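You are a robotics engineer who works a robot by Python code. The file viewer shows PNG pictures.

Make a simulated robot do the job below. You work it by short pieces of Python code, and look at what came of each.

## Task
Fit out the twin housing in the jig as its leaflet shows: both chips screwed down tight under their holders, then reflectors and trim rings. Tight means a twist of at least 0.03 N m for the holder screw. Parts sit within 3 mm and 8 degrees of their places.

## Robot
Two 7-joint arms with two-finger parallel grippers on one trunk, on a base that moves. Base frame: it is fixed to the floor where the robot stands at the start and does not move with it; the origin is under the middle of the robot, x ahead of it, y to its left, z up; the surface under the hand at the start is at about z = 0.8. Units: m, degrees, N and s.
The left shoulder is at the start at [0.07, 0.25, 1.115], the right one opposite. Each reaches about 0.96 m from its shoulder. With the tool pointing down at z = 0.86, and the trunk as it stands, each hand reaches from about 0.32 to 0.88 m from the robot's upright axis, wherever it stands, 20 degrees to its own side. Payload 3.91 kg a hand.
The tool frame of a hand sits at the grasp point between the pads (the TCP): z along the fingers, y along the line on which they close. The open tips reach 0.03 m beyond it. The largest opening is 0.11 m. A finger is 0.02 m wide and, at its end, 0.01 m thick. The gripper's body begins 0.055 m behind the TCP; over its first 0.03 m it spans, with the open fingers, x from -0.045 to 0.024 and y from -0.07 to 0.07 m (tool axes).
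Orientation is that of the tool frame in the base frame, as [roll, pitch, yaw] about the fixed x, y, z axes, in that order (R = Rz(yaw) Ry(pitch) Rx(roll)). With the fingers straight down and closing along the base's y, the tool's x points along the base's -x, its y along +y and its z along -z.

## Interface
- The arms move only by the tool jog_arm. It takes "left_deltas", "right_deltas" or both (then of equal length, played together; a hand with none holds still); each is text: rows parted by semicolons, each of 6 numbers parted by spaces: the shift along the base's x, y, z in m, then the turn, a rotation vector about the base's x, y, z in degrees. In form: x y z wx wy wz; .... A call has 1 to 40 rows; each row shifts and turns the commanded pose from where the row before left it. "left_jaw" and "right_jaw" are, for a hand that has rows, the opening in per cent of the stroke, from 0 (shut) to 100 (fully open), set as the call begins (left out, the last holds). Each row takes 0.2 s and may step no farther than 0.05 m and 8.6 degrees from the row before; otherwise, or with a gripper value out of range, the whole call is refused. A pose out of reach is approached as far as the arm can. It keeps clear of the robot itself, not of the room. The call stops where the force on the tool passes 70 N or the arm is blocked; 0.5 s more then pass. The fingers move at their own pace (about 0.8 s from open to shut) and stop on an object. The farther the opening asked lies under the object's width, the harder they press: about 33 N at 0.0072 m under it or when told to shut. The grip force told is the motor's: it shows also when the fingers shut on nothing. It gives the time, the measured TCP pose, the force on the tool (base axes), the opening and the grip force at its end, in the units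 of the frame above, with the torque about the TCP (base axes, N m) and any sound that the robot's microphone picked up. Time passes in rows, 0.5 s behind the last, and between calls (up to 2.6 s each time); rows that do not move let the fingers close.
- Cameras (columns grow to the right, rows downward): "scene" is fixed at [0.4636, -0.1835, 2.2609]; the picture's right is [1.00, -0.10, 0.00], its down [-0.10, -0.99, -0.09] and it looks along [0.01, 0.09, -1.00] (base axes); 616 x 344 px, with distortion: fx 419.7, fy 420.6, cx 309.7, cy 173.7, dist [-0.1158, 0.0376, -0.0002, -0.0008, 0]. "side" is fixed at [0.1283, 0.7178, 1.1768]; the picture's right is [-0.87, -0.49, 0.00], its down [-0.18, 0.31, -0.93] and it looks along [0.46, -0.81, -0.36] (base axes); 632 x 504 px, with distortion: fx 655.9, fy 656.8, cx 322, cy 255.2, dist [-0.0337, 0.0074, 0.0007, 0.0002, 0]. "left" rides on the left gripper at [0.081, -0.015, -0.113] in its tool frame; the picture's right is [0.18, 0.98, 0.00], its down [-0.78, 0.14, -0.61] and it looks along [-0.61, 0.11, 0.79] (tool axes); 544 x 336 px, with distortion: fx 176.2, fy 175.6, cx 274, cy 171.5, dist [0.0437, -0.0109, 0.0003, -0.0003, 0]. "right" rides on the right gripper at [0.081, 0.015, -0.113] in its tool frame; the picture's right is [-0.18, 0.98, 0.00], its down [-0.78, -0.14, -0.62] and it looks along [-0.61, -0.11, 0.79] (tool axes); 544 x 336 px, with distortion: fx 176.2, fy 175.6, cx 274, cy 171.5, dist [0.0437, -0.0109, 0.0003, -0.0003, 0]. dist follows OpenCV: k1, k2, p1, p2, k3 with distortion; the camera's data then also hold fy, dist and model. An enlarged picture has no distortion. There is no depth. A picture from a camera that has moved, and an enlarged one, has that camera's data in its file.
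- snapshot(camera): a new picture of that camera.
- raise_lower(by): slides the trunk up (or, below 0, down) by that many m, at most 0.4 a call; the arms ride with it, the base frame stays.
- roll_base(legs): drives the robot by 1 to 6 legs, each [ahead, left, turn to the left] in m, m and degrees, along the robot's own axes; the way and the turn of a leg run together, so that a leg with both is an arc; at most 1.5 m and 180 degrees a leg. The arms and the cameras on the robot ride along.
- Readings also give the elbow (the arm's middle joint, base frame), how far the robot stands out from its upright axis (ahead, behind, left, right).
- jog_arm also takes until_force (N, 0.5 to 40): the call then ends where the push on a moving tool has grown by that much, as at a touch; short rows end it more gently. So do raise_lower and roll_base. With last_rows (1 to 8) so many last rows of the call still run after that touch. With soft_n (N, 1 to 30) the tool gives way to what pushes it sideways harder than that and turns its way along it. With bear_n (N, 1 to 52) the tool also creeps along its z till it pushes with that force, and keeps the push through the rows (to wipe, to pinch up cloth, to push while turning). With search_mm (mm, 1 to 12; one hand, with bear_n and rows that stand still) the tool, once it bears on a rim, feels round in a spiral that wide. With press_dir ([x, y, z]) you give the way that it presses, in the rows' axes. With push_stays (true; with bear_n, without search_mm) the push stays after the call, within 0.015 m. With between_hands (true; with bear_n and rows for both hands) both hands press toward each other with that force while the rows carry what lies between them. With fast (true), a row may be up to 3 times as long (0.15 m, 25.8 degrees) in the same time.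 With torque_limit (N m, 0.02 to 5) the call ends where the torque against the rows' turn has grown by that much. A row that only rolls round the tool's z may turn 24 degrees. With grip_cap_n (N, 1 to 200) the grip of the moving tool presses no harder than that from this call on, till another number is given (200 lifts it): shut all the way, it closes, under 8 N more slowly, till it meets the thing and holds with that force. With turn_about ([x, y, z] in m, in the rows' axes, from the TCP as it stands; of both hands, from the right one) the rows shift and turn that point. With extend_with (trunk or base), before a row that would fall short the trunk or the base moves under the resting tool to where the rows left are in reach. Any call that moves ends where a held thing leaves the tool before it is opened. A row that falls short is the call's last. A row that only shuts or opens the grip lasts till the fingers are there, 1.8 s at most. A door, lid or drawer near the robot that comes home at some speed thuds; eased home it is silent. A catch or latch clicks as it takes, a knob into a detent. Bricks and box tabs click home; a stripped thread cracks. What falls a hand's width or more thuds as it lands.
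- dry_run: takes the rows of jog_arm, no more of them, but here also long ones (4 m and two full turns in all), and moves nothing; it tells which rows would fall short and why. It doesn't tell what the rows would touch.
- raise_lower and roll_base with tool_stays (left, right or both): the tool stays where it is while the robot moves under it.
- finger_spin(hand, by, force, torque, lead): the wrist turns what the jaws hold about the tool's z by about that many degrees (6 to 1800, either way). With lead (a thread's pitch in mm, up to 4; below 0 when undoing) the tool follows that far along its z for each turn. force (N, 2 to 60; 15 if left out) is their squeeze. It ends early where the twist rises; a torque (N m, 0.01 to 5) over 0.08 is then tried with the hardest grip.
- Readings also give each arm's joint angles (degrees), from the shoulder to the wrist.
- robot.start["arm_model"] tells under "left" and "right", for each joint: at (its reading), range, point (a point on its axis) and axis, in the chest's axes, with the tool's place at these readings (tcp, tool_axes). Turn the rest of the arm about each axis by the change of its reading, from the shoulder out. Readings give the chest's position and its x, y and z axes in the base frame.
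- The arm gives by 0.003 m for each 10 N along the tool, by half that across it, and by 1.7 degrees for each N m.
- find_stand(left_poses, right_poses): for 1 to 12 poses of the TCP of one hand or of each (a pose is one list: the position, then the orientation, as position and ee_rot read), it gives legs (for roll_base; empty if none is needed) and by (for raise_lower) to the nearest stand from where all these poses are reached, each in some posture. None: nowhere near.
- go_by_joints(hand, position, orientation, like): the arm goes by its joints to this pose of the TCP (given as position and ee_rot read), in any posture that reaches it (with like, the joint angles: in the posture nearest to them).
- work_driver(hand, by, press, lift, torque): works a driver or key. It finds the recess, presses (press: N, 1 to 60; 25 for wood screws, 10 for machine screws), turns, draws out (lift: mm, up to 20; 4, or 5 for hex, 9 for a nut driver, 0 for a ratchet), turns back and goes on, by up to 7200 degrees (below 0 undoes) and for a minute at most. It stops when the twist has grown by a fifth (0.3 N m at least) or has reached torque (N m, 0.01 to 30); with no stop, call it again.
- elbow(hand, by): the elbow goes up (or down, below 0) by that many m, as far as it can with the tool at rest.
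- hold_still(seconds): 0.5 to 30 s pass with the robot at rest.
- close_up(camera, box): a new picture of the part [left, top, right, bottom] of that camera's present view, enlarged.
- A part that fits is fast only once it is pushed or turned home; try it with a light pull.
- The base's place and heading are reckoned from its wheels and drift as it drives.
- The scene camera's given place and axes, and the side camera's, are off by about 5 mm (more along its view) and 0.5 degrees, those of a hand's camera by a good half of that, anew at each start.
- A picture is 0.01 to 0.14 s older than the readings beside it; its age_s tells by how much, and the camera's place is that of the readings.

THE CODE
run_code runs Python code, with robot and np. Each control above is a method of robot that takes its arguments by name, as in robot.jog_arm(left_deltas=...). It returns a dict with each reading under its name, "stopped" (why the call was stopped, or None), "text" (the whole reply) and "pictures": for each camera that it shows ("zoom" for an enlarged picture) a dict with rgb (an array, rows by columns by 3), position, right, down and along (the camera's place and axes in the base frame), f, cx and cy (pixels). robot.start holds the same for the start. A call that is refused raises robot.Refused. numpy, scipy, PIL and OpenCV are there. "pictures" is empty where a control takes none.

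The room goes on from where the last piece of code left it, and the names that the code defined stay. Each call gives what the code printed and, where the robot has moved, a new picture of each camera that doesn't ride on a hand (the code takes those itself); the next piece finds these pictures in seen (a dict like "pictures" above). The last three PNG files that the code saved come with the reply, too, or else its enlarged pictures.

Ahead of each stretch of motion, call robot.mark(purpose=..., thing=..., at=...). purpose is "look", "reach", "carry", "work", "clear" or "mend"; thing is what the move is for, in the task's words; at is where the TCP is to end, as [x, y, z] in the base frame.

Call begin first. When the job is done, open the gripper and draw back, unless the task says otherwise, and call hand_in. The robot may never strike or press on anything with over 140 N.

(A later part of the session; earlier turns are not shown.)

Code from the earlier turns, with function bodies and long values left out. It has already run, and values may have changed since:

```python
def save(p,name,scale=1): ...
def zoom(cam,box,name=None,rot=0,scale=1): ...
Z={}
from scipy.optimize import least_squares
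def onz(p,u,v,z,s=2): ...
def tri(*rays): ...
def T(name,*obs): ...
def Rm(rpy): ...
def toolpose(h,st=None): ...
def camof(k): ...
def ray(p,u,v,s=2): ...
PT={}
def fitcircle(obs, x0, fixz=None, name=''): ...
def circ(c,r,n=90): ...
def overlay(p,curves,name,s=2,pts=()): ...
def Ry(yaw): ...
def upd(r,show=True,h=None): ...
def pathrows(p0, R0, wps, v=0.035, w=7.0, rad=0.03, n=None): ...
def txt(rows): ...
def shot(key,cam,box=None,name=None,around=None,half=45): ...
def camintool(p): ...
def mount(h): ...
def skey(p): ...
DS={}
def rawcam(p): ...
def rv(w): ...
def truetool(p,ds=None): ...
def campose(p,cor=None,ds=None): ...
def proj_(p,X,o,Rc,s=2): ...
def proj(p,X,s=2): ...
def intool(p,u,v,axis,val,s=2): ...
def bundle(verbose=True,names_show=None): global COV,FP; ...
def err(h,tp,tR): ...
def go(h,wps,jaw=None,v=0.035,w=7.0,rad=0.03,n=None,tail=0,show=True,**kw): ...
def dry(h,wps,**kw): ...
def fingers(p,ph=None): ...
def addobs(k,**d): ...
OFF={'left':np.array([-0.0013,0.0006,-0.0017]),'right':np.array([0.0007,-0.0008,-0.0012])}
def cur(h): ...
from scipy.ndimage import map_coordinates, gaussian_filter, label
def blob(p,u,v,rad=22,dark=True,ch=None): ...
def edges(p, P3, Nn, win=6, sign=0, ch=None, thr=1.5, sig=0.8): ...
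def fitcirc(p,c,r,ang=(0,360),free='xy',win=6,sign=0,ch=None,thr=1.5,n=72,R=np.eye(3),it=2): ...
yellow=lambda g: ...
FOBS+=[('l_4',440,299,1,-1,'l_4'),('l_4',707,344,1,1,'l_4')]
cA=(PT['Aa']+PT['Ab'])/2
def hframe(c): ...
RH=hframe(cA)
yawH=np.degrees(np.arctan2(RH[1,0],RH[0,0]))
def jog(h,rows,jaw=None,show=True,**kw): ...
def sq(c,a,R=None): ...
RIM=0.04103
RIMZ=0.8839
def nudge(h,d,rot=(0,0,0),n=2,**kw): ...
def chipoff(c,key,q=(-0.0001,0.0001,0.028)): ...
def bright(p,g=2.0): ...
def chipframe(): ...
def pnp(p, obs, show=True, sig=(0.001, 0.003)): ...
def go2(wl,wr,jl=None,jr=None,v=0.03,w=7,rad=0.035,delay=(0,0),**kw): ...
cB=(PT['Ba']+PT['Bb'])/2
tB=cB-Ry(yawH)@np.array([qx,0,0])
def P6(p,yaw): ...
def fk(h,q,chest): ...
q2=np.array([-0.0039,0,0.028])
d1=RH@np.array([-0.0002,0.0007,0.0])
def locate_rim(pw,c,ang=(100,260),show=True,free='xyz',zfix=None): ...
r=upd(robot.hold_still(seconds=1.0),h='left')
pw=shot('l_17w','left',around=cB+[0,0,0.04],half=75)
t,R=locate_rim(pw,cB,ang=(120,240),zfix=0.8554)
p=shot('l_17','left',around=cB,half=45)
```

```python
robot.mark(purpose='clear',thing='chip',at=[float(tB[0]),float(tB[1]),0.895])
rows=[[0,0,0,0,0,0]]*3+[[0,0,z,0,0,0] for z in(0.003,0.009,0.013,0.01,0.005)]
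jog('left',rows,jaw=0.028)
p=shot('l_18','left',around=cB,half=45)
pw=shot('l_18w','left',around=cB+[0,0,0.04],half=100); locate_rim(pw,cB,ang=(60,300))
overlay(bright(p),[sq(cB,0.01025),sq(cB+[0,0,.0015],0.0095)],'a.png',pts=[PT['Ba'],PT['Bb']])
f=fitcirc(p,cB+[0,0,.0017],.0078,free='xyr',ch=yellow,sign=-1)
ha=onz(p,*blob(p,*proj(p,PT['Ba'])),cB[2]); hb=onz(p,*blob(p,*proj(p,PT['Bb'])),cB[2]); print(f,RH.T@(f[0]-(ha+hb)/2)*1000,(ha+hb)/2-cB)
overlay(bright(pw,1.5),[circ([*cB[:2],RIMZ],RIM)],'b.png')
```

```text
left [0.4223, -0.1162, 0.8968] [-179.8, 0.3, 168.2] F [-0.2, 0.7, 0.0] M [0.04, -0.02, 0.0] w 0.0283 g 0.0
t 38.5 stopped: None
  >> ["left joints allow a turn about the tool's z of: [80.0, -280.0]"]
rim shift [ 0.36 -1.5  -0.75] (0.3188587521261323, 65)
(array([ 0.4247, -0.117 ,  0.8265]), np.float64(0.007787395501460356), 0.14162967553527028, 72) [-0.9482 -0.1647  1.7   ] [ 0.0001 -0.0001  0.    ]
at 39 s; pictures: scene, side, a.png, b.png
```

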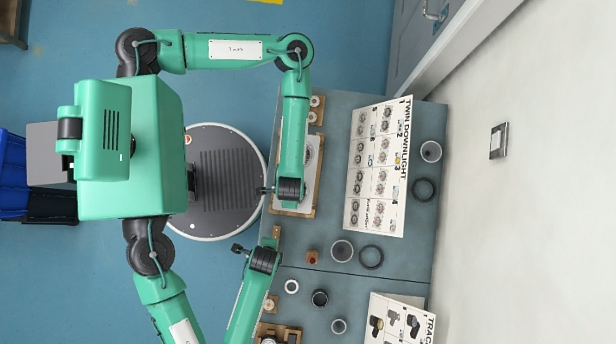

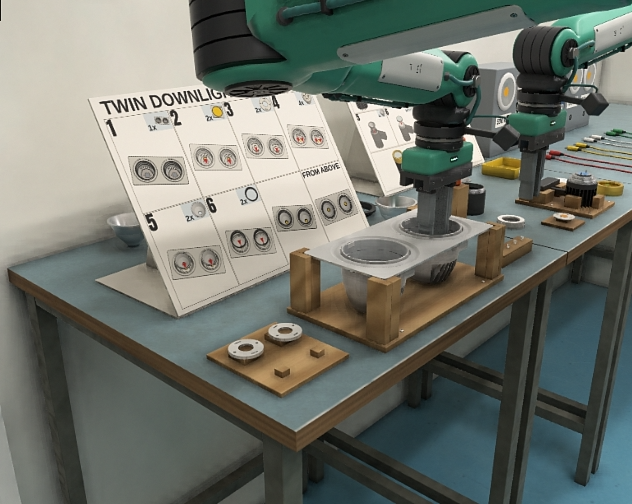

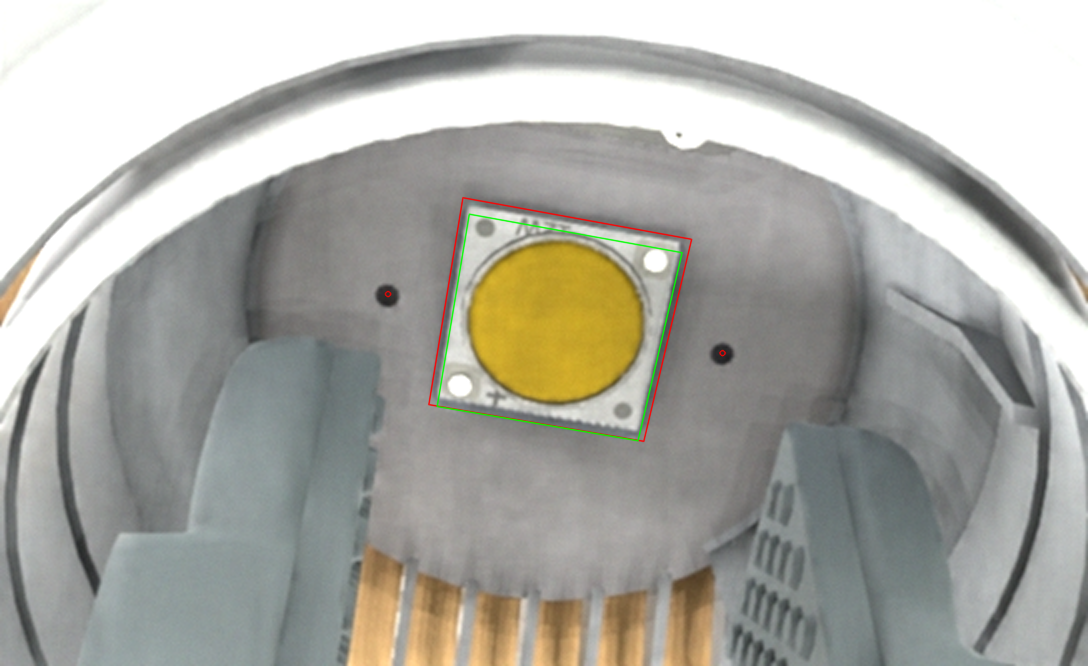

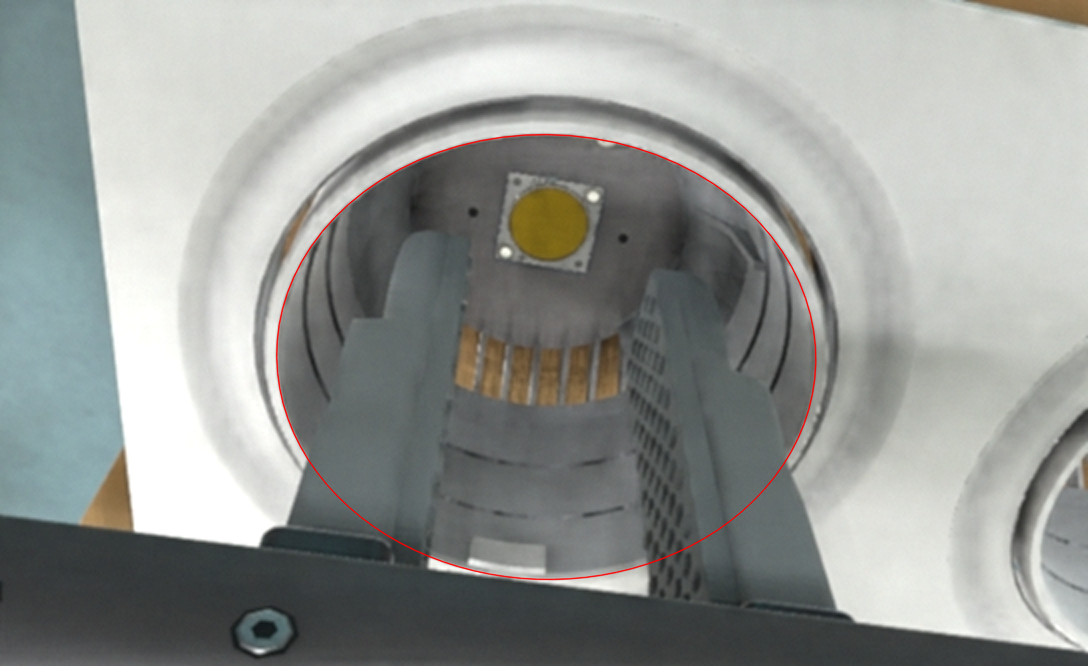

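```python
h2=(PT['H2a']+PT['H2b'])/2; h1=(PT['H1a']+PT['H1b'])/2
s=shot('s_h','side',[215,315,320,375],'a.png')
f=fitcirc(Z['l_10w'],h2,.02,free='xyr',sign=-1,win=3); print('top',f,h2)
# posts
T('hpost corner',('s_chip',232,181),('scene_tray',668,414))
for uv in ((232,181),(436,268)): print(onz(Z['s_chip'],*uv,0.8115),onz(Z['s_chip'],*uv,0.8122))
print(onz(Z['s_chip'],236,245,0.8035),onz(Z['s_chip'],436,335,0.8035))
T('cpost',('s_chip',957,361),('l_9',609,30)); T('cpost',('s_chip',876,399),('l_9',634,177)); T('cpost',('s_chip',866,315),('l_9',458,57))
# wall circles: joint fit in two views
def wall(obs,x0,name):
    def res(x): return [np.linalg.norm(onz(Z[k],u,v,c[2]+x[0])[:2]-c[:2])-x[1] for k,c,u,v in obs]
    s=least_squares(res,x0,x_scale=1e-3); print(name,'h,r',s.x*1000,np.round(s.fun*1000,2))
wall([('l_18',cB,560,599),('l_18',cB,450,585),('l_18',cB,660,586),('r_h1',cB,405,490),('scene_hous2',cB,703,330)],[0,.029],'vent low')
wall([('l_18w',cB,540,405),('l_18w',cB,470,391),('l_18w',cB,610,396),('r_h1',cB,415,532),('r_h1',cB,490,516),('scene_hous2',cB,726,335)],[.012,.035],'vent top')
wall([('l_18',cB,60,430),('l_18',cB,76,320),('l_18',cB,98,585),('l_18',cB,1043,450),('l_18',cB,1033,340),('l_18',cB,982,650),('l_18w',cB,540,465)],[.03,.038],'line1')
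wall([('l_18',cB,11,480),('l_18',cB,38,365),('l_18',cB,36,650),('l_18w',cB,789,300),('l_18w',cB,773,385),('l_18w',cB,540,517)],[.04,.039],'line2')
wall([('l_18',cB,106,400),('l_18',cB,130,500),('l_18',cB,110,310),('l_12',cB,70,300),('l_12',cB,100,450),('l_12',cB,140,520),('l_12',cB,965,470),('l_12',cB,920,560)],[.02,.036],'kink')
wall([('l_18',cB,248,290),('l_18',cB,262,200),('l_18',cB,862,300),('l_18',cB,850,220),('l_18',cB,848,410),('l_12',cB,218,230),('l_12',cB,848,230)],[.0,.028],'floor edge')
```

```text
top (array([0.5049, 0.1408, 0.8159]), np.float64(0.01991041196525884), 0.19569445664743085, 72) [0.5049 0.1407 0.8159]
hpost corner [0.5256 0.1536 0.8114] [0.3 0.3]
[0.5258 0.1539 0.8115] [0.525  0.155  0.8122]
[0.4988 0.159  0.8115] [0.4981 0.16   0.8122]
[0.5266 0.1524 0.8035] [0.4997 0.1579 0.8035]
cpost [0.4467 0.1498 0.8113] [0.1 0.1]
cpost [0.4491 0.1607 0.812 ] [0.1 0.1]
cpost [0.4581 0.1472 0.8118] [0. 0.]
vent low h,r [ 0.4837 29.5286] [-0.19  0.18  0.04 -0.09  0.06]
vent top h,r [12.5573 36.2761] [-0.16  0.34 -0.27 -0.22  0.37 -0.06]
line1 h,r [29.5051 38.9982] [ 0.14 -0.01 -0.09 -0.13 -0.12  0.38 -0.17]
line2 h,r [43.7634 39.9661] [ 0.07 -0.03  0.06 -0.01 -0.1   0.01]
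kink h,r [20.0997 37.182 ] [ 0.07 -0.2   0.16  0.04 -0.34 -0.66  0.07  0.87]
floor edge h,r [ 1.2492 27.8509] [ 0.01  0.53 -0.32 -0.1   0.3  -0.05 -0.37]
at 39 s; pictures: a.png
```

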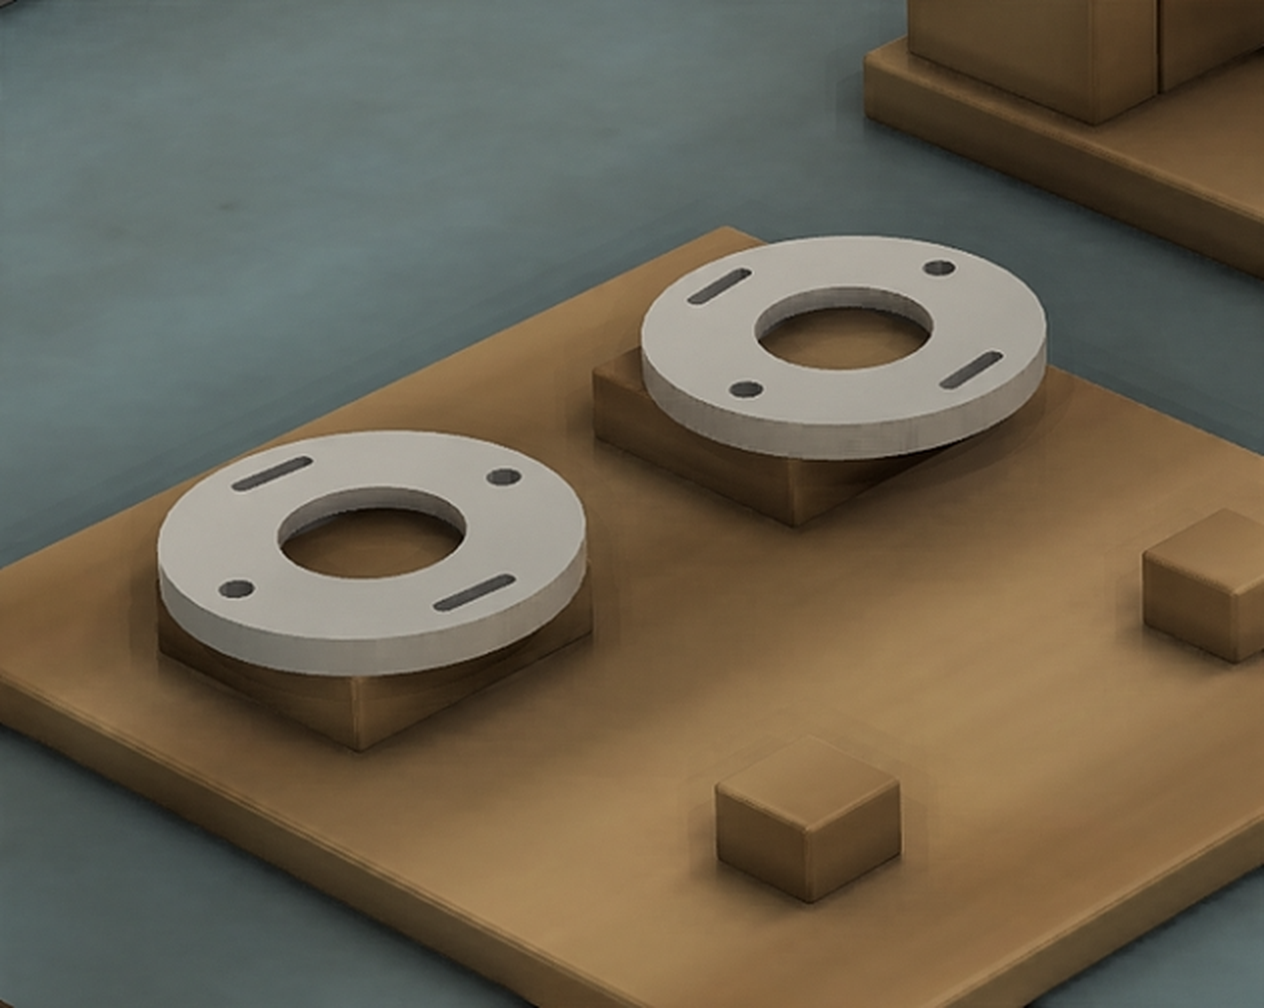

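```python
def arcpts(c,h,r,ang,step=3):
    A=np.concatenate([np.radians(np.arange(a0,a1,step)) for a0,a1 in np.reshape(ang,(-1,2))]); N=np.stack([np.cos(A),np.sin(A),0*A],1)@RH.T
    return np.array(c)+[0,0,h]+r*N,N
def ridge(p,P3,Nn,win=4,thr=4):
    g=gaussian_filter(p['rgb'].astype(float).mean(2),0.7); a=proj(p,P3); b=proj(p,P3+0.0005*Nn); n=b-a; n/=np.linalg.norm(n,axis=1)[:,None]
    s=np.arange(-win*2-4,win*2+4.01,.5); out=[];ok=[]
    for A,N in zip(a,n):
        q=(A+s[:,None]*N)/2-.5
        if q.min()<0 or q[:,0].max()>g.shape[1]-1 or q[:,1].max()>g.shape[0]-1: out.append(A); ok.append(False); continue
        pr=map_coordinates(g,[q[:,1],q[:,0]],order=3,prefilter=False); d=(pr[:-16]+pr[16:])/2-pr[8:-8]; i=int(np.argmax(d)); good=0<i<len(d)-1 and d[i]>thr
        off=s[i+8]+(.25*(d[i-1]-d[i+1])/(d[i-1]-2*d[i]+d[i+1]-1e-9) if good else 0); out.append(A+off*N); ok.append(good)
    return np.array(out),np.array(ok)
brown=lambda g:g[...,0]-g[...,2]
wall([('l_18w',cB,545,95),('l_18w',cB,254,350),('l_18w',cB,838,340),('l_18w',cB,350,160),('l_18w',cB,740,160),('l_13v',cB,540,6),('l_13v',cB,136,290),('l_13v',cB,945,310),('l_13v',cB,230,110)],[.057,.045],'groove')
im=bright(Z['l_18w'],1.3)
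overlay(im,[arcpts(cB,h,r_,(0,361))[0] for h,r_ in((.0591,.041),(.0591,.043),(.056,.0445),(.0295,.039),(.0438,.04),(.0005,.0295))],'a.png')
pz=shot('l_18z','left',name='b.png',around=cB+RH@np.array([0,-.042,.058]),half=45)
```

```text
groove h,r [56.1786 44.8781] [ 0.2   0.29  0.08 -0.12 -0.05  0.    0.02 -0.33 -0.09]
at 39 s; pictures: a.png, b.png
```

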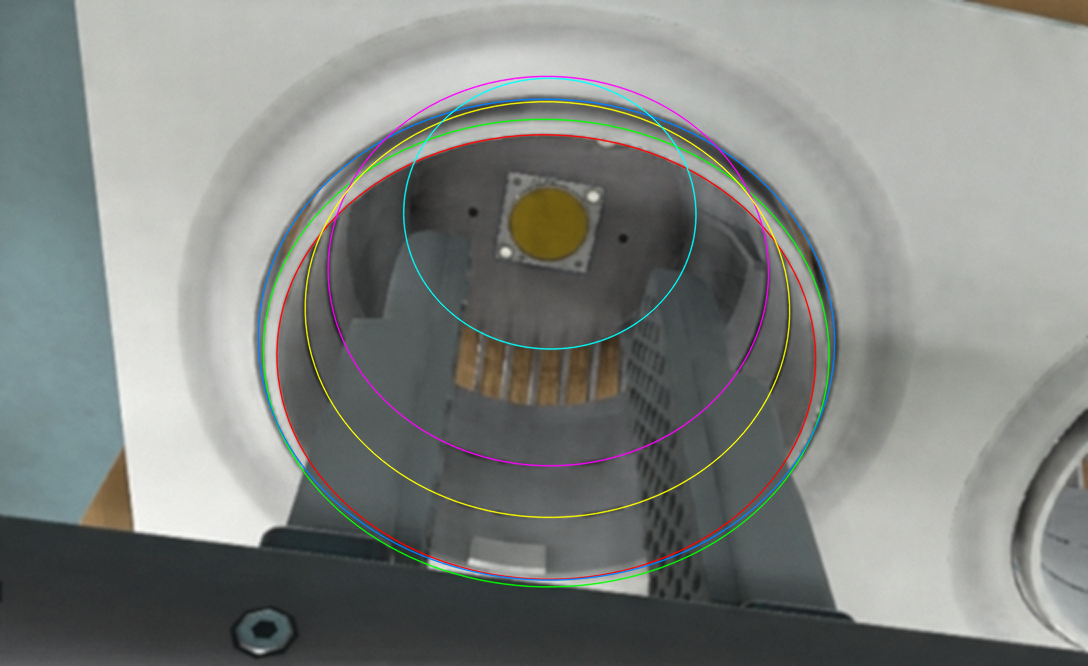

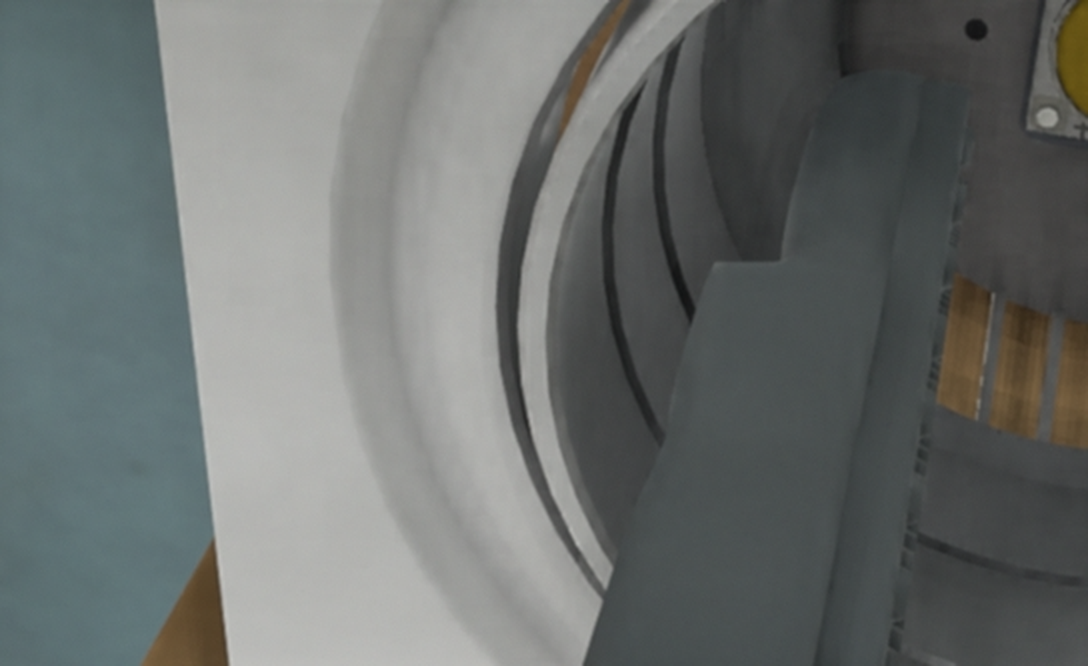

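```python
FE={'rim':[.0591,.04103],'groove':[.0562,.0449],'l1':[.0295,.039],'l2':[.0438,.04],'v0':[.0005,.0295],'v1':[.0125,.0363]}
def camang(p,c):
    d=RH.T@(campose(p)[0]-c); return np.degrees(np.arctan2(d[1],d[0]))%360
def hidden(p,X,c,inside):
    # points hidden by the fingers, the gripper body or (for points inside) the rim
    t,R=truetool(p); o=campose(p)[0]; hid=np.zeros(len(X),bool)
    for a in np.linspace(0.0,0.75,60):
        q=(X+(o-X)*a-t)@R; ay=np.abs(q[:,1])-p['w']/2
        hid|=(np.abs(q[:,0])<.0115)&(ay>-.0015)&(ay<np.where(q[:,2]>.003,.0115,.017))&(q[:,2]<.0315)
        hid|=(q[:,2]<-.052)&(q[:,0]<.027)&(np.abs(q[:,1])<.075)
    if inside:
        a=(c[2]+.059-X[:,2])/(o[2]-X[:,2]); q=X+(o-X)*a[:,None]; hid|=np.linalg.norm(q[:,:2]-c[:2],axis=1)>.0395
    return hid
def cupfeat(p,c,win=4,use=None):
    a0=camang(p,c); out=[]
    for n,(h,r) in FE.items():
        if use and n not in use: continue
        ang={'rim':(a0-65,a0+65),'groove':(a0-125,a0+125),'l1':(a0+60,a0+300),'l2':(a0+60,a0+300),'v0':(-22,23),'v1':(-22,23)}[n]
        X,N=arcpts(c,h,r,ang,3 if n[0]!='v' else 2)
        if n[0]=='v':
            if abs(a0-180)>60: continue
            E,ok,_=edges(p,X,N if n=='v0' else N*0+[0,0,1.],win,1 if n=='v0' else -1,brown,1.5)
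            y=(X-c)@RH[:,1]; ok&=np.abs((y+0.0031)%0.0062-0.0031)<0.0018
        elif n[0]=='l': E,ok=ridge(p,X,N*0+[0,0,1.],win)
        else: E,ok,_=edges(p,X,N,win,1,None,2.0)
        ok&=~hidden(p,X,c,n[0] in 'lv')
        tg=proj(p,X+1e-4*np.cross([0,0,1.],N))-proj(p,X); nn=np.stack([tg[:,1],-tg[:,0]],1); nn/=np.linalg.norm(nn,axis=1)[:,None]
        if ok.any(): out.append((n,N[ok],E[ok],nn[ok]))
    return out
def holeobs(p,c):
    return [(c+s*0.01549*RH[:,1],*blob(p,*proj(p,c+s*0.01549*RH[:,1]))) for s in(1,-1)]
sets=[(['l_4w'],'l_4',cA),(['l_5w'],None,cA),(['l_7w'],None,cA),(['l_8w'],'l_8',cA),(['l_12w'],'l_12',cB),(['l_13v'],None,cB),(['l_17w'],None,cB),(['l_18w'],'l_18',cB)]
for it in range(2):
    data=[([(Z[k],cupfeat(Z[k],c,4 if it==0 else 2.5)) for k in ks],(Z[kh],holeobs(Z[kh],c)) if kh else None,c) for ks,kh,c in sets]
    fn=list(FE); x0=np.concatenate([np.ravel([FE[n] for n in fn])]+[DS.get(Z[s[0][0]]['_k'],np.zeros(6)) for s in sets])
    def res(x,det=False):
        F=dict(zip(fn,x[:12].reshape(-1,2))); D=x[12:].reshape(-1,6); out=[]; lab=[]
        for (pl,ho,c),d in zip(data,D):
            for p,fe in pl:
                o,Rc=campose(p,None,d)
                for n,N,E,nn in fe:
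                    e=((proj_(p,c+[0,0,F[n][0]]+F[n][1]*N,o,Rc)-E)*nn).sum(1)/0.7; out+=list(e); lab+=[n]*len(e)
            if ho:
                o,Rc=campose(ho[0],None,d); e=(proj_(ho[0],np.array([a[0] for a in ho[1]]),o,Rc)-np.array([a[1:] for a in ho[1]])).ravel()/0.25; out+=list(e); lab+=['hole']*4
            out+=list(d[:3]/0.001)+list(d[3:]/0.002); lab+=['prior']*6
        return (np.array(out),np.array(lab)) if det else np.array(out)
    s=least_squares(res,x0,x_scale=1e-3,loss='soft_l1',f_scale=1)
    for n,v in zip(fn,s.x[:12].reshape(-1,2)): FE[n]=list(v)
    for st_,d in zip(sets,s.x[12:].reshape(-1,6)): DS[Z[st_[0][0]]['_k']]=d
r_,lab=res(s.x,True)
for n in fn+['hole']: print(n,np.round(np.array(FE.get(n,[0,0]))*1000,2),(lab==n).sum(),np.round(np.median(np.abs(r_[lab==n])),2))
for ks,kh,c in sets:
    p=Z[ks[0]]; t,R=truetool(p); d=DS[p['_k']]; q=np.array([-0.0003,0.0001,0.028]) if c is cA else q2
    print(ks,np.round(d[:3]*1000,1),np.round(np.degrees(d[3:]),2),'part',np.round(RH.T@(t+R@q-c)*1000,2),'true-read',np.round((t-p['tool'][0])*1000,1))
for k,c in(('l_8',cA),('l_18',cB)):
    f=fitcirc(Z[k],c+[0,0,.0017],.0078,free='xyr',ch=yellow,sign=-1); print(RH.T@(f[0]-c)*1000)
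```

```text
rim [59.13 41.04] 341 0.42
groove [56.43 45.05] 518 0.34
l1 [29.66 38.93] 162 0.36
l2 [43.7  40.06] 143 0.33
v0 [-1.4  30.62] 50 0.35
v1 [12.4  36.16] 68 0.27
hole [0 0] 16 0.33
['l_4w'] [ 0.7 -0.4  0.2] [ 0.12 -0.06  0.07] part [ 1.87  1.   30.72] true-read [-1.  -0.9 -1.8]
['l_5w'] [-1.   0.4  0.9] [0.22 0.05 0.  ] part [-1.   -0.7   4.93] true-read [-0.9 -0.2 -1.7]
['l_7w'] [-0.4  0.5 -0.5] [ 0.1   0.01 -0.  ] part [0.08 0.43 2.55] true-read [-1.8 -0.3 -1.8]
['l_8w'] [-0.8 -1.4  0.7] [ 0.11  0.02 -0.05] part [-0.36 -0.98 42.97] true-read [-1.2 -0.5 -1.4]
['l_12w'] [0.2 0.6 0.4] [ 0.2   0.11 -0.04] part [ 1.46 -0.76 32.34] true-read [-0.  -1.  -0.1]
['l_13v'] [0.4 0.1 0.9] [0.21 0.16 0.  ] part [-0.94  0.82  4.5 ] true-read [-1.5  0.2 -2. ]
['l_17w'] [-0.1  1.3 -0.6] [0.14 0.14 0.  ] part [-0.52 -0.17  2.86] true-read [-0.9 -0.2 -3. ]
['l_18w'] [ 0.4 -1.5 -0.8] [ 0.05  0.1  -0.08] part [-0.77  0.01 41.66] true-read [-1.4  0.2 -2.4]
[-0.4484  0.1225  1.7   ]
[-0.9492 -0.1481  1.7   ]
at 39 s; pictures: none, as the robot has not moved
```

```python
def locate(p,c,show=True,holes=None,extra=None):
    ps=p if isinstance(p,list) else [p]; rawcam(ps[0]); k=ps[0]['_k']; [rawcam(x) for x in ps]
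    if k not in DS:
        t,R=truetool(ps[0]); DS[k]=np.concatenate([0.5*(ps[0]['tool'][0]+OFF[ps[0]['cam']]-t),np.zeros(3)])
    pri=RB[ps[0]['cam']]
    for win in(6,3,2):
        data=[(x,cupfeat(x,c,win)) for x in ps]
        def res(d):
            out=[]
            for x,fe in data:
                o,Rc=campose(x,None,d)
                for n,N,E,nn in fe: out+=list(((proj_(x,c+[0,0,FE[n][0]]+FE[n][1]*N,o,Rc)-E)*nn).sum(1)/0.7)
            return np.array(out+list(d[:3]/0.001)+list((d[3:]-pri)/0.0012))
        s=least_squares(res,DS[k],x_scale=1e-3,loss='cauchy' if win<6 else 'soft_l1',f_scale=1); DS[k]=s.x
    if show: print('locate',np.round(s.x[:3]*1000,1),np.round(np.degrees(s.x[3:]),2),'n',len(s.fun),'med',np.round(np.median(np.abs(s.fun)),2))
    return truetool(ps[0])
RB={'left':np.radians([0.14,0.07,0]),'right':np.zeros(3)}
def yawof(R): return np.degrees(np.arctan2(-R[0,1],R[1,1]))
def hyaw(a,b): d=a-b; return np.degrees(np.arctan2(-d[0],d[1]))
h2=(PT['H2a']+PT['H2b'])/2; y2=hyaw(PT['H2a'],PT['H2b']); print(h2,y2)
gz=h2[2]+0.03-0.0016
t,R=cur('left')
robot.mark(purpose='reach',thing='holder',at=[float(h2[0]),float(h2[1]),float(gz)])
r=go('left',[([t[0],t[1],0.945],Ry(yawH)),([h2[0],h2[1],0.945],Ry(y2)),([h2[0],h2[1],gz+0.006],Ry(y2))],jaw=0.047,v=0.03,tail=2)
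p=shot('l_19','left',name='a.png',around=h2,half=55)
s=shot('s_19','side',[225,300,330,370],'b.png')
```

```text
[0.5049 0.1407 0.8159] -5.171094264969352
left [0.506, 0.1423, 0.854] [-179.7, -0.1, 174.5] F [-0.3, -0.6, 0.7] M [-0.02, 0.01, 0.0] w 0.0474 g 0.1
t 42.3 stopped: None
  >> ["left joints allow a turn about the tool's z of: [60.0, -310.0]"]
true [0.5048 0.1423 0.8524] err mm [-0.11  1.55  2.06] deg [-0.26  0.16 -0.31]
at 42 s; pictures: scene, side, a.png, b.png
```

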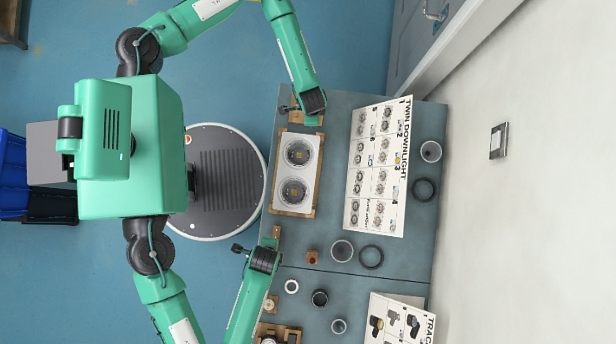

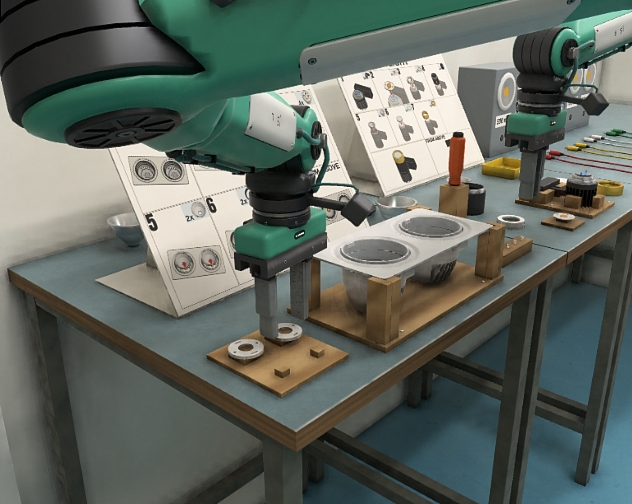

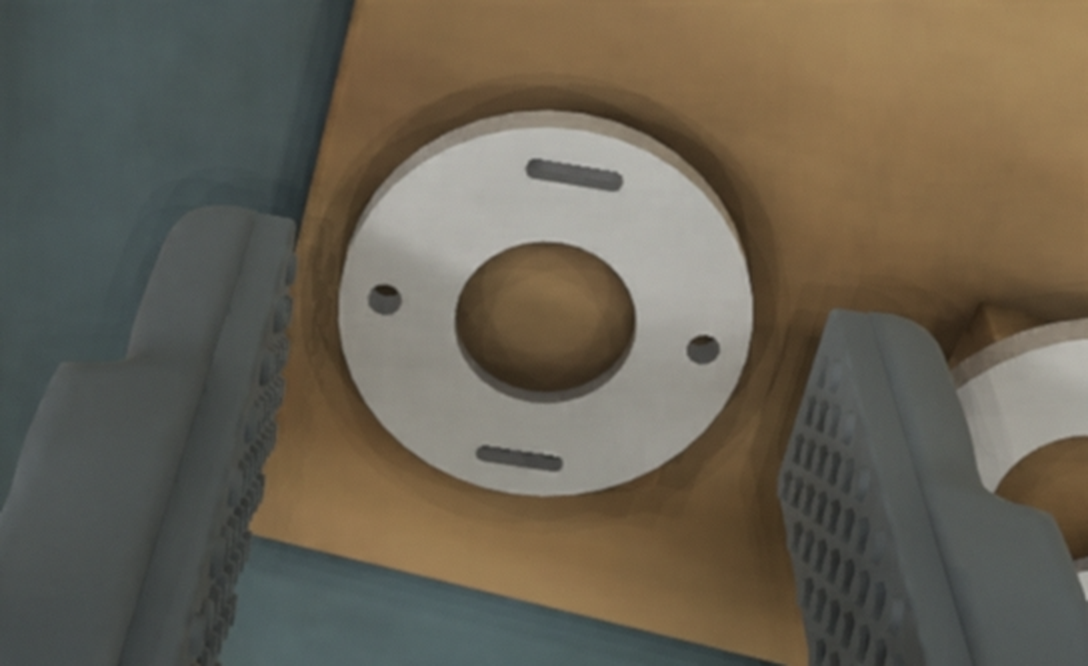

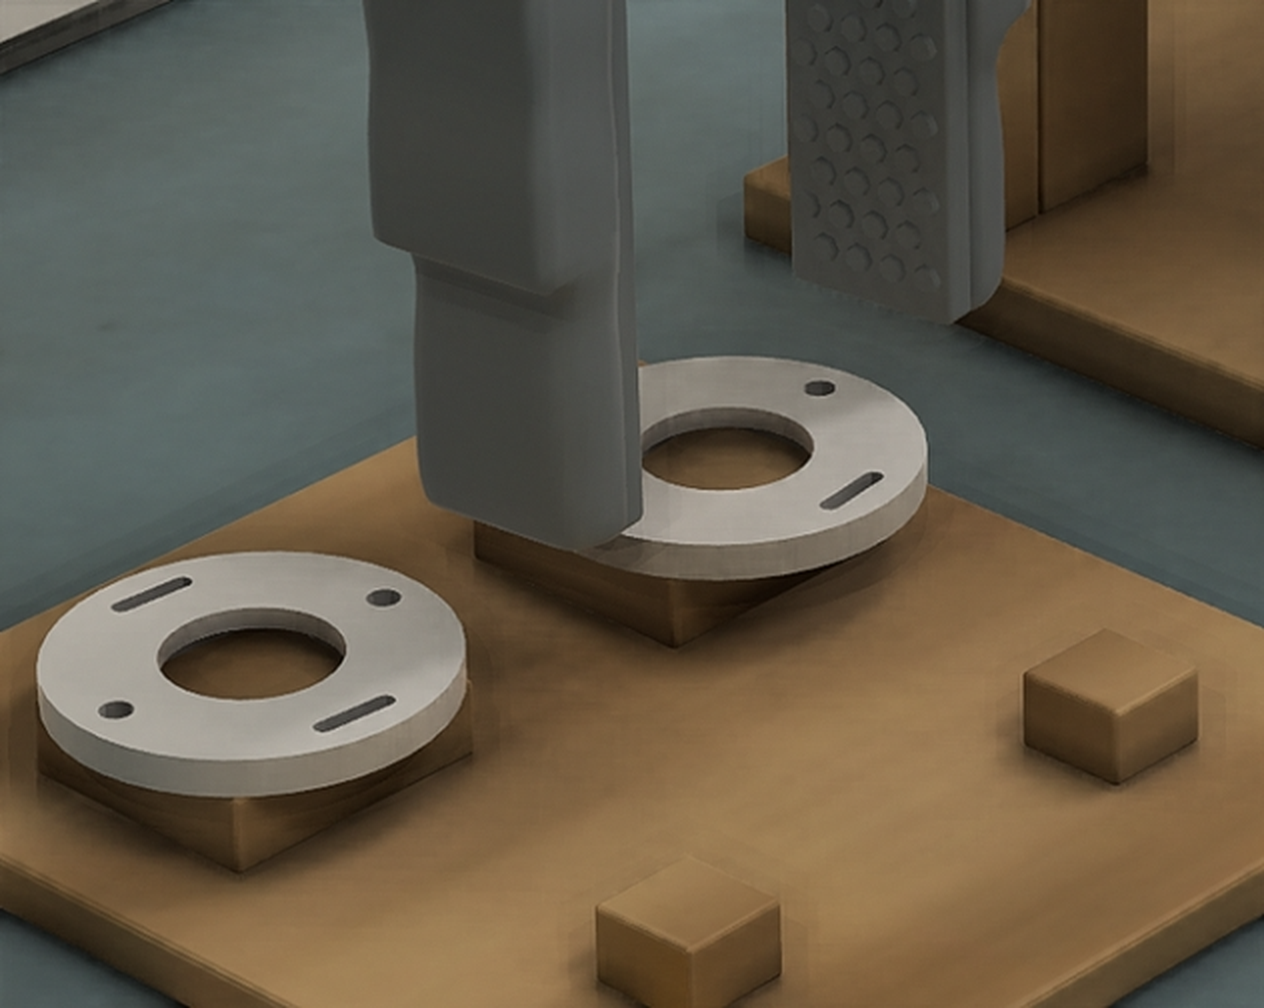

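```python
HO={'out':0.01993,'in':0.00872,'hole':0.0016,'sp':0.01549}
def holderfit(p,c,yaw,free='xyza',win=5,show=True,Rb=np.eye(3),radii=False,mask=None,pz=None):
    x=np.array([*c,np.radians(yaw),HO['out'],HO['in'],HO['hole']],float); idx=['xyza'.index(f) for f in free]+([4,5,6] if radii else [])
    o,Rc=campose(p); c0=np.array(c)
    def model(x):
        R=Rb@rv([0,0,x[3]]); out=[]
        for n,cc,r,k,sg in(('out',0,x[4],90,-1),('in',0,x[5],48,1),('ha',HO['sp'],x[6],20,1),('hb',-HO['sp'],x[6],20,1)):
            A=np.linspace(0,2*np.pi,k,endpoint=False); N=np.stack([np.cos(A),np.sin(A),0*A],1)@Rb.T; out.append((x[:3]+cc*R[:,1]+r*N,N,sg))
        return out
    for w in(win,2.5,2):
        dat=[]
        for X,N,sg in model(x):
            E,ok,_=edges(p,X,N,w,sg,None,1.2)
            if mask is not None: ok&=~mask(X)
            tg=proj(p,X+1e-5*np.cross(Rb[:,2],N))-proj(p,X); nn=np.stack([tg[:,1],-tg[:,0]],1); nn/=np.linalg.norm(nn,axis=1)[:,None]; dat.append((E,ok,nn))
        def res(y):
            xx=x.copy(); xx[idx]=y
            return np.concatenate([((proj_(p,X,o,Rc)-E)*nn).sum(1)[ok] for (X,N,sg),(E,ok,nn) in zip(model(xx),dat)]+([[(xx[2]-c0[2])/pz]] if pz else []))
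        s=least_squares(res,x[idx],x_scale=1e-3,loss='cauchy' if w<win else 'soft_l1',f_scale=.6); x[idx]=s.x
    if show: print('holder',x[:3],'yaw %.2f'%np.degrees(x[3]),np.round(x[4:]*1000,2),'n',len(s.fun),'med %.2f'%np.median(np.abs(s.fun)))
    return x[:3],np.degrees(x[3]),model(x)
p=Z['l_19']; s=Z['s_19']
FOBS+=[('s_19',952,324,1,-1,'l_19'),('s_19',793,275,-1,-1,'l_19'),('s_19',642,516,1,1,'l_19'),('l_19',296,219,1,-1,'l_19'),('l_19',833,310,1,1,'l_19'),('l_19',778,484,-1,1,'l_19')]
c,yw,m=holderfit(p,h2,y2,free='xya',radii=True)
addobs('l_19',H2a=tuple(proj(p,c+0.01549*rv([0,0,np.radians(yw)])[:,1])),H2b=tuple(proj(p,c-0.01549*rv([0,0,np.radians(yw)])[:,1])))
for k in('l_10w','s_h','s_19'): holderfit(Z[k],h2,y2,free='xya',radii=True)
c,yw,m=holderfit(p,h2,y2); t,R=truetool(p); print('in tool',R.T@(c-t),yw-yawof(R))
DS[p['_k']]=np.concatenate([h2-c,[0,0,0]]); 
overlay(s,fingers(s,p),'a.png')
```

```text
holder [0.5051 0.1408 0.8159] yaw -4.87 [19.83  8.72  1.58] n 177 med 0.14
holder [0.5049 0.1408 0.8159] yaw -5.02 [19.9   8.63  1.44] n 178 med 0.15
holder [0.5049 0.1408 0.8159] yaw -5.07 [19.77  8.73  1.59] n 178 med 0.13
holder [0.5048 0.1408 0.8159] yaw -4.98 [19.76  8.73  1.61] n 129 med 0.14
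holder [0.5054 0.1409 0.8153] yaw -4.87 [19.93  8.72  1.6 ] n 177 med 0.32
in tool [-0.0006 -0.0003  0.0372] 0.5726351072610338
at 42 s; pictures: a.png
```

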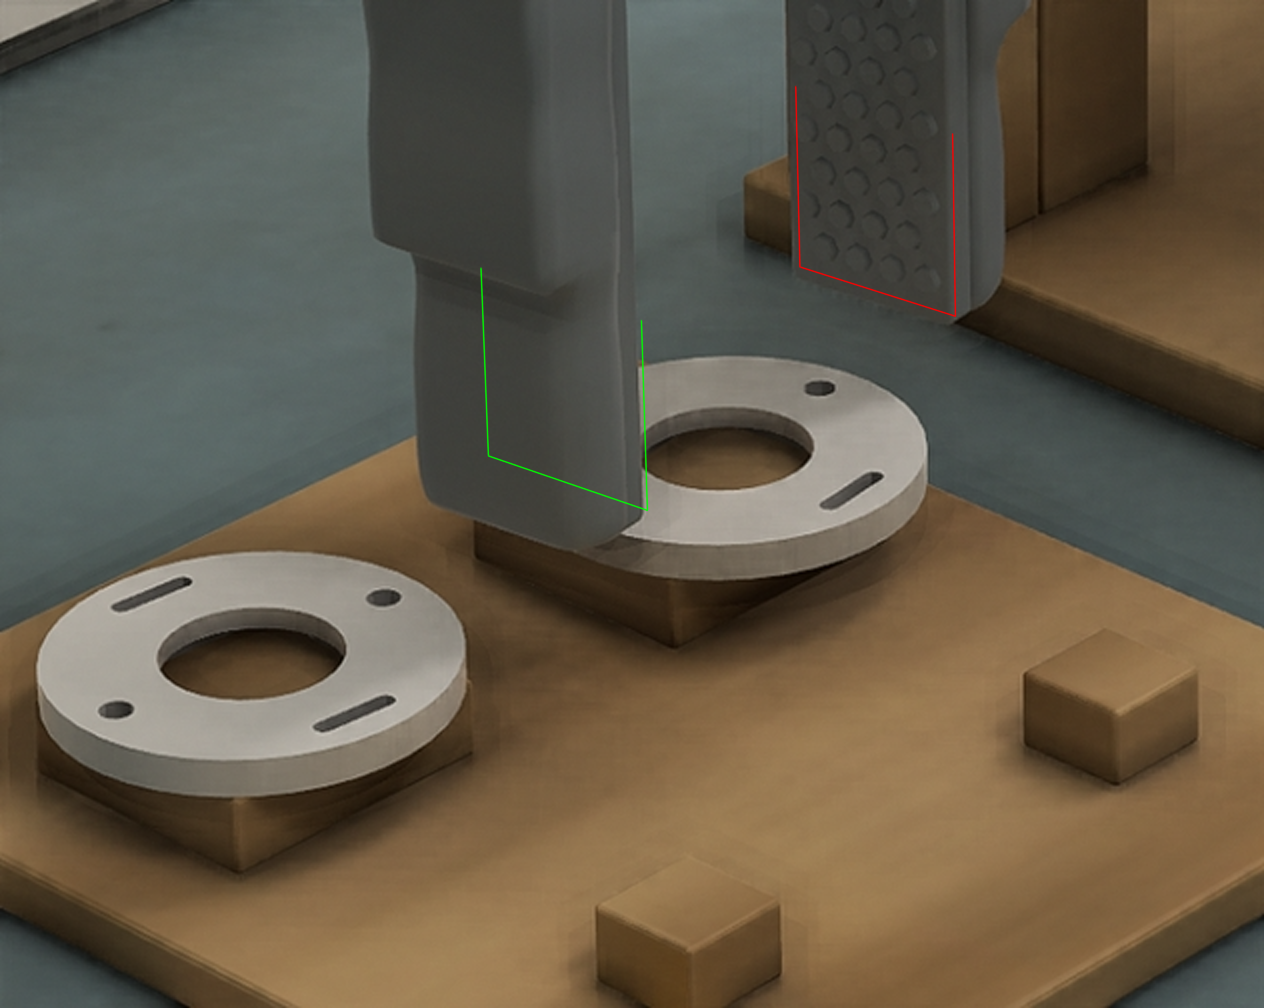

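```python
HO.update(out=0.01981,hole=0.00158); y2=-5.0
DS.pop(p['_k']); c,yw,m=holderfit(p,h2,y2); t,R=truetool(p); q=R.T@(c-t); print('in tool',q,yw-yawof(R))
d=R@(q-[0,0,0.0284])
jog('left',[list(d*f)+[0,0,0.4*f] for f in(.25,.35,.27,.13)]+[[0]*6]*2)
p=shot('l_20','left',around=h2,half=55)
s=shot('s_20','side',[225,300,330,370])
c,yw,m=holderfit(p,h2,y2); t,R=truetool(p); q=R.T@(c-t); print('in tool',q,yw-yawof(R))
DS[p['_k']]=np.concatenate([h2-c,[0,0,0]]); overlay(s,fingers(s,p),'a.png')
```

```text
holder [0.505  0.1408 0.816 ] yaw -4.87 [19.81  8.72  1.58] n 177 med 0.11
in tool [-0.0002 -0.0003  0.0364] 0.5758360741364248
left [0.5071, 0.1398, 0.8438] [-179.8, -0.3, 175.1] F [0.0, 0.3, 0.8] M [0.0, -0.03, 0.0] w 0.0474 g 0.0
t 43.6 stopped: None
  >> ["left joints allow a turn about the tool's z of: [60.0, -320.0]"]
holder [0.5045 0.1415 0.8141] yaw -4.83 [19.81  8.72  1.58] n 177 med 0.16
in tool [0.0007 0.0011 0.0277] 0.06364661701670471
at 44 s; pictures: scene, side, a.png
```

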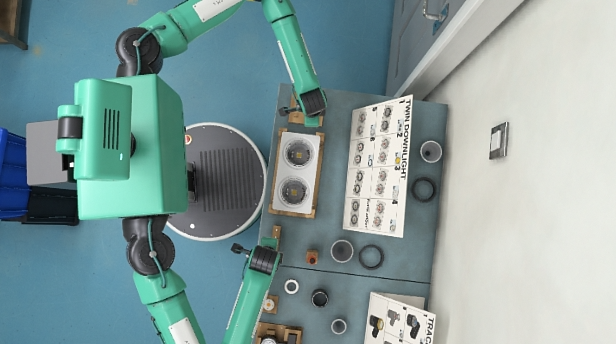

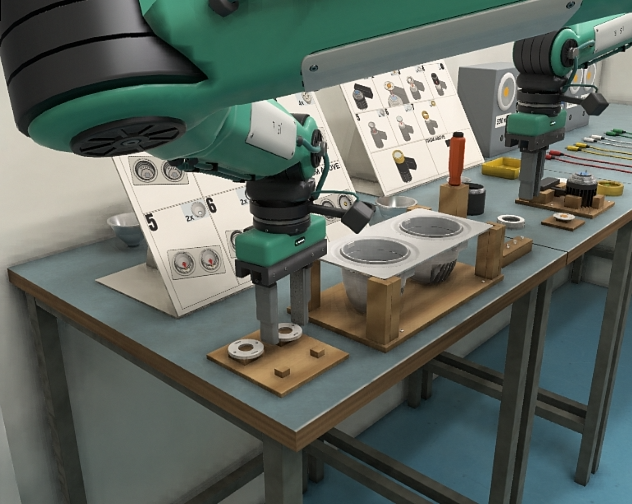

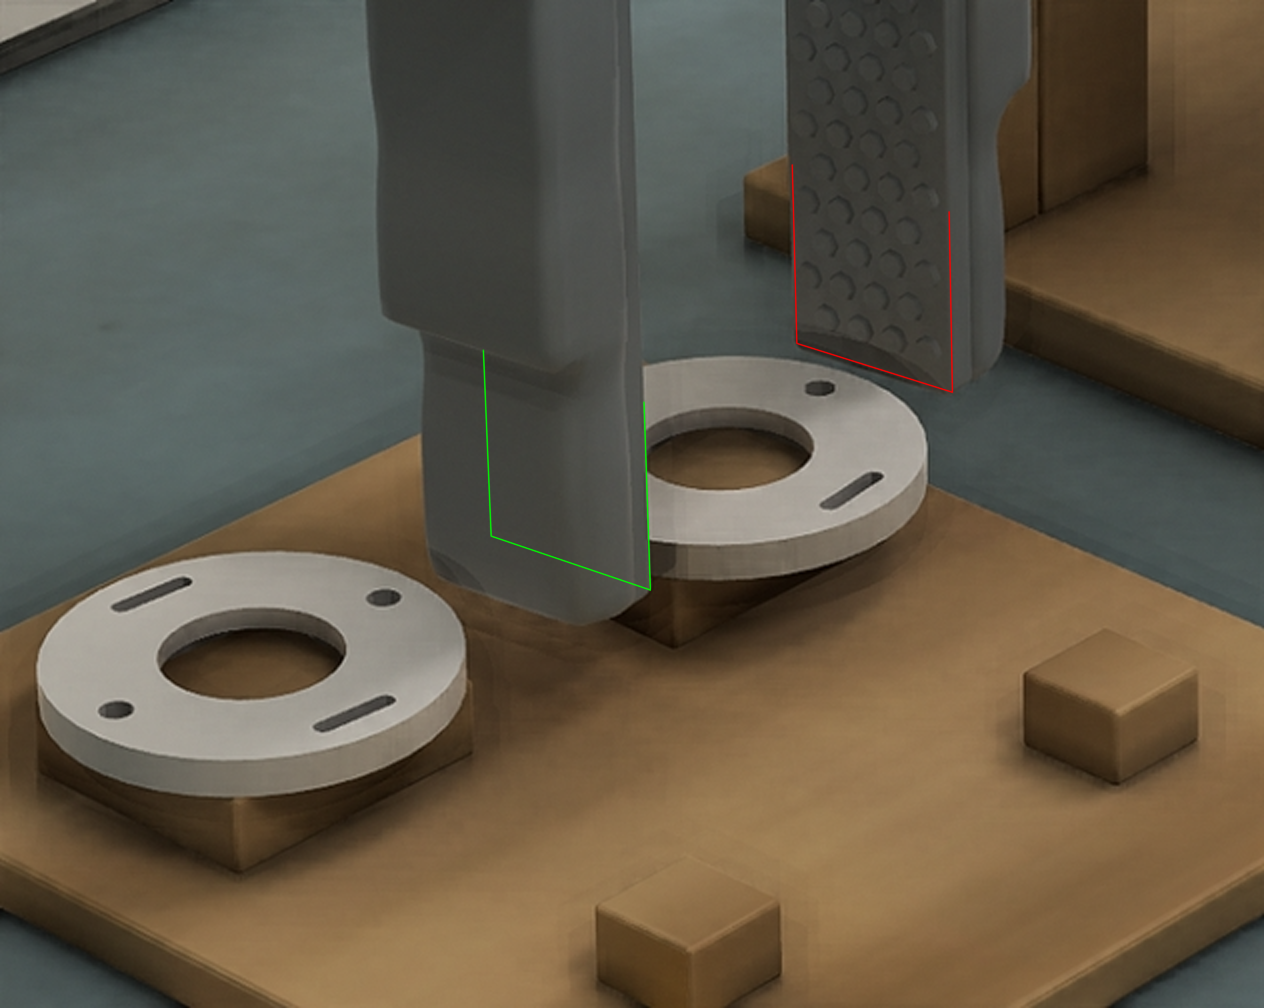

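```python
d=R@(q-[0,0,0.0283])
jog('left',[list(d*.6)+[0,0,0],list(d*.4)+[0,0,0]])
r=jog('left',np.zeros((3,6)),jaw=0,grip_cap_n=10)
p=shot('l_21','left',name='a.png',around=h2,half=55)
def fmask(p):
    return lambda X: hidden(p,X,cA,False)
t,R=truetool(p); c,yw,m=holderfit(p,t+R@[0,0,.0283],y2,mask=fmask(p)); q=R.T@(c-t); print('in tool',q,yw-yawof(R))
s=shot('s_21','side',[225,300,330,370],'b.png')
```

```text
left [0.5075, 0.1408, 0.8448] [-179.7, -0.3, 175.1] F [-0.4, -0.1, -0.8] M [0.01, -0.03, -0.02] w 0.0474 g 0.1
t 44.4 stopped: None
  >> ["left joints allow a turn about the tool's z of: [60.0, -320.0]"]
left [0.5073, 0.1407, 0.8453] [-179.8, -0.1, 175.1] F [0.6, 0.7, 1.5] M [0.02, 0.03, 0.03] w 0.039 g 9.9
t 46.1 stopped: None
  >> ["left joints allow a turn about the tool's z of: [60.0, -320.0]"]
holder [0.5044 0.1419 0.815 ] yaw -4.71 [19.81  8.72  1.58] n 151 med 0.15
in tool [0.0005 0.0001 0.0286] 0.23929046115491737
at 46 s; pictures: scene, side, a.png, b.png
```

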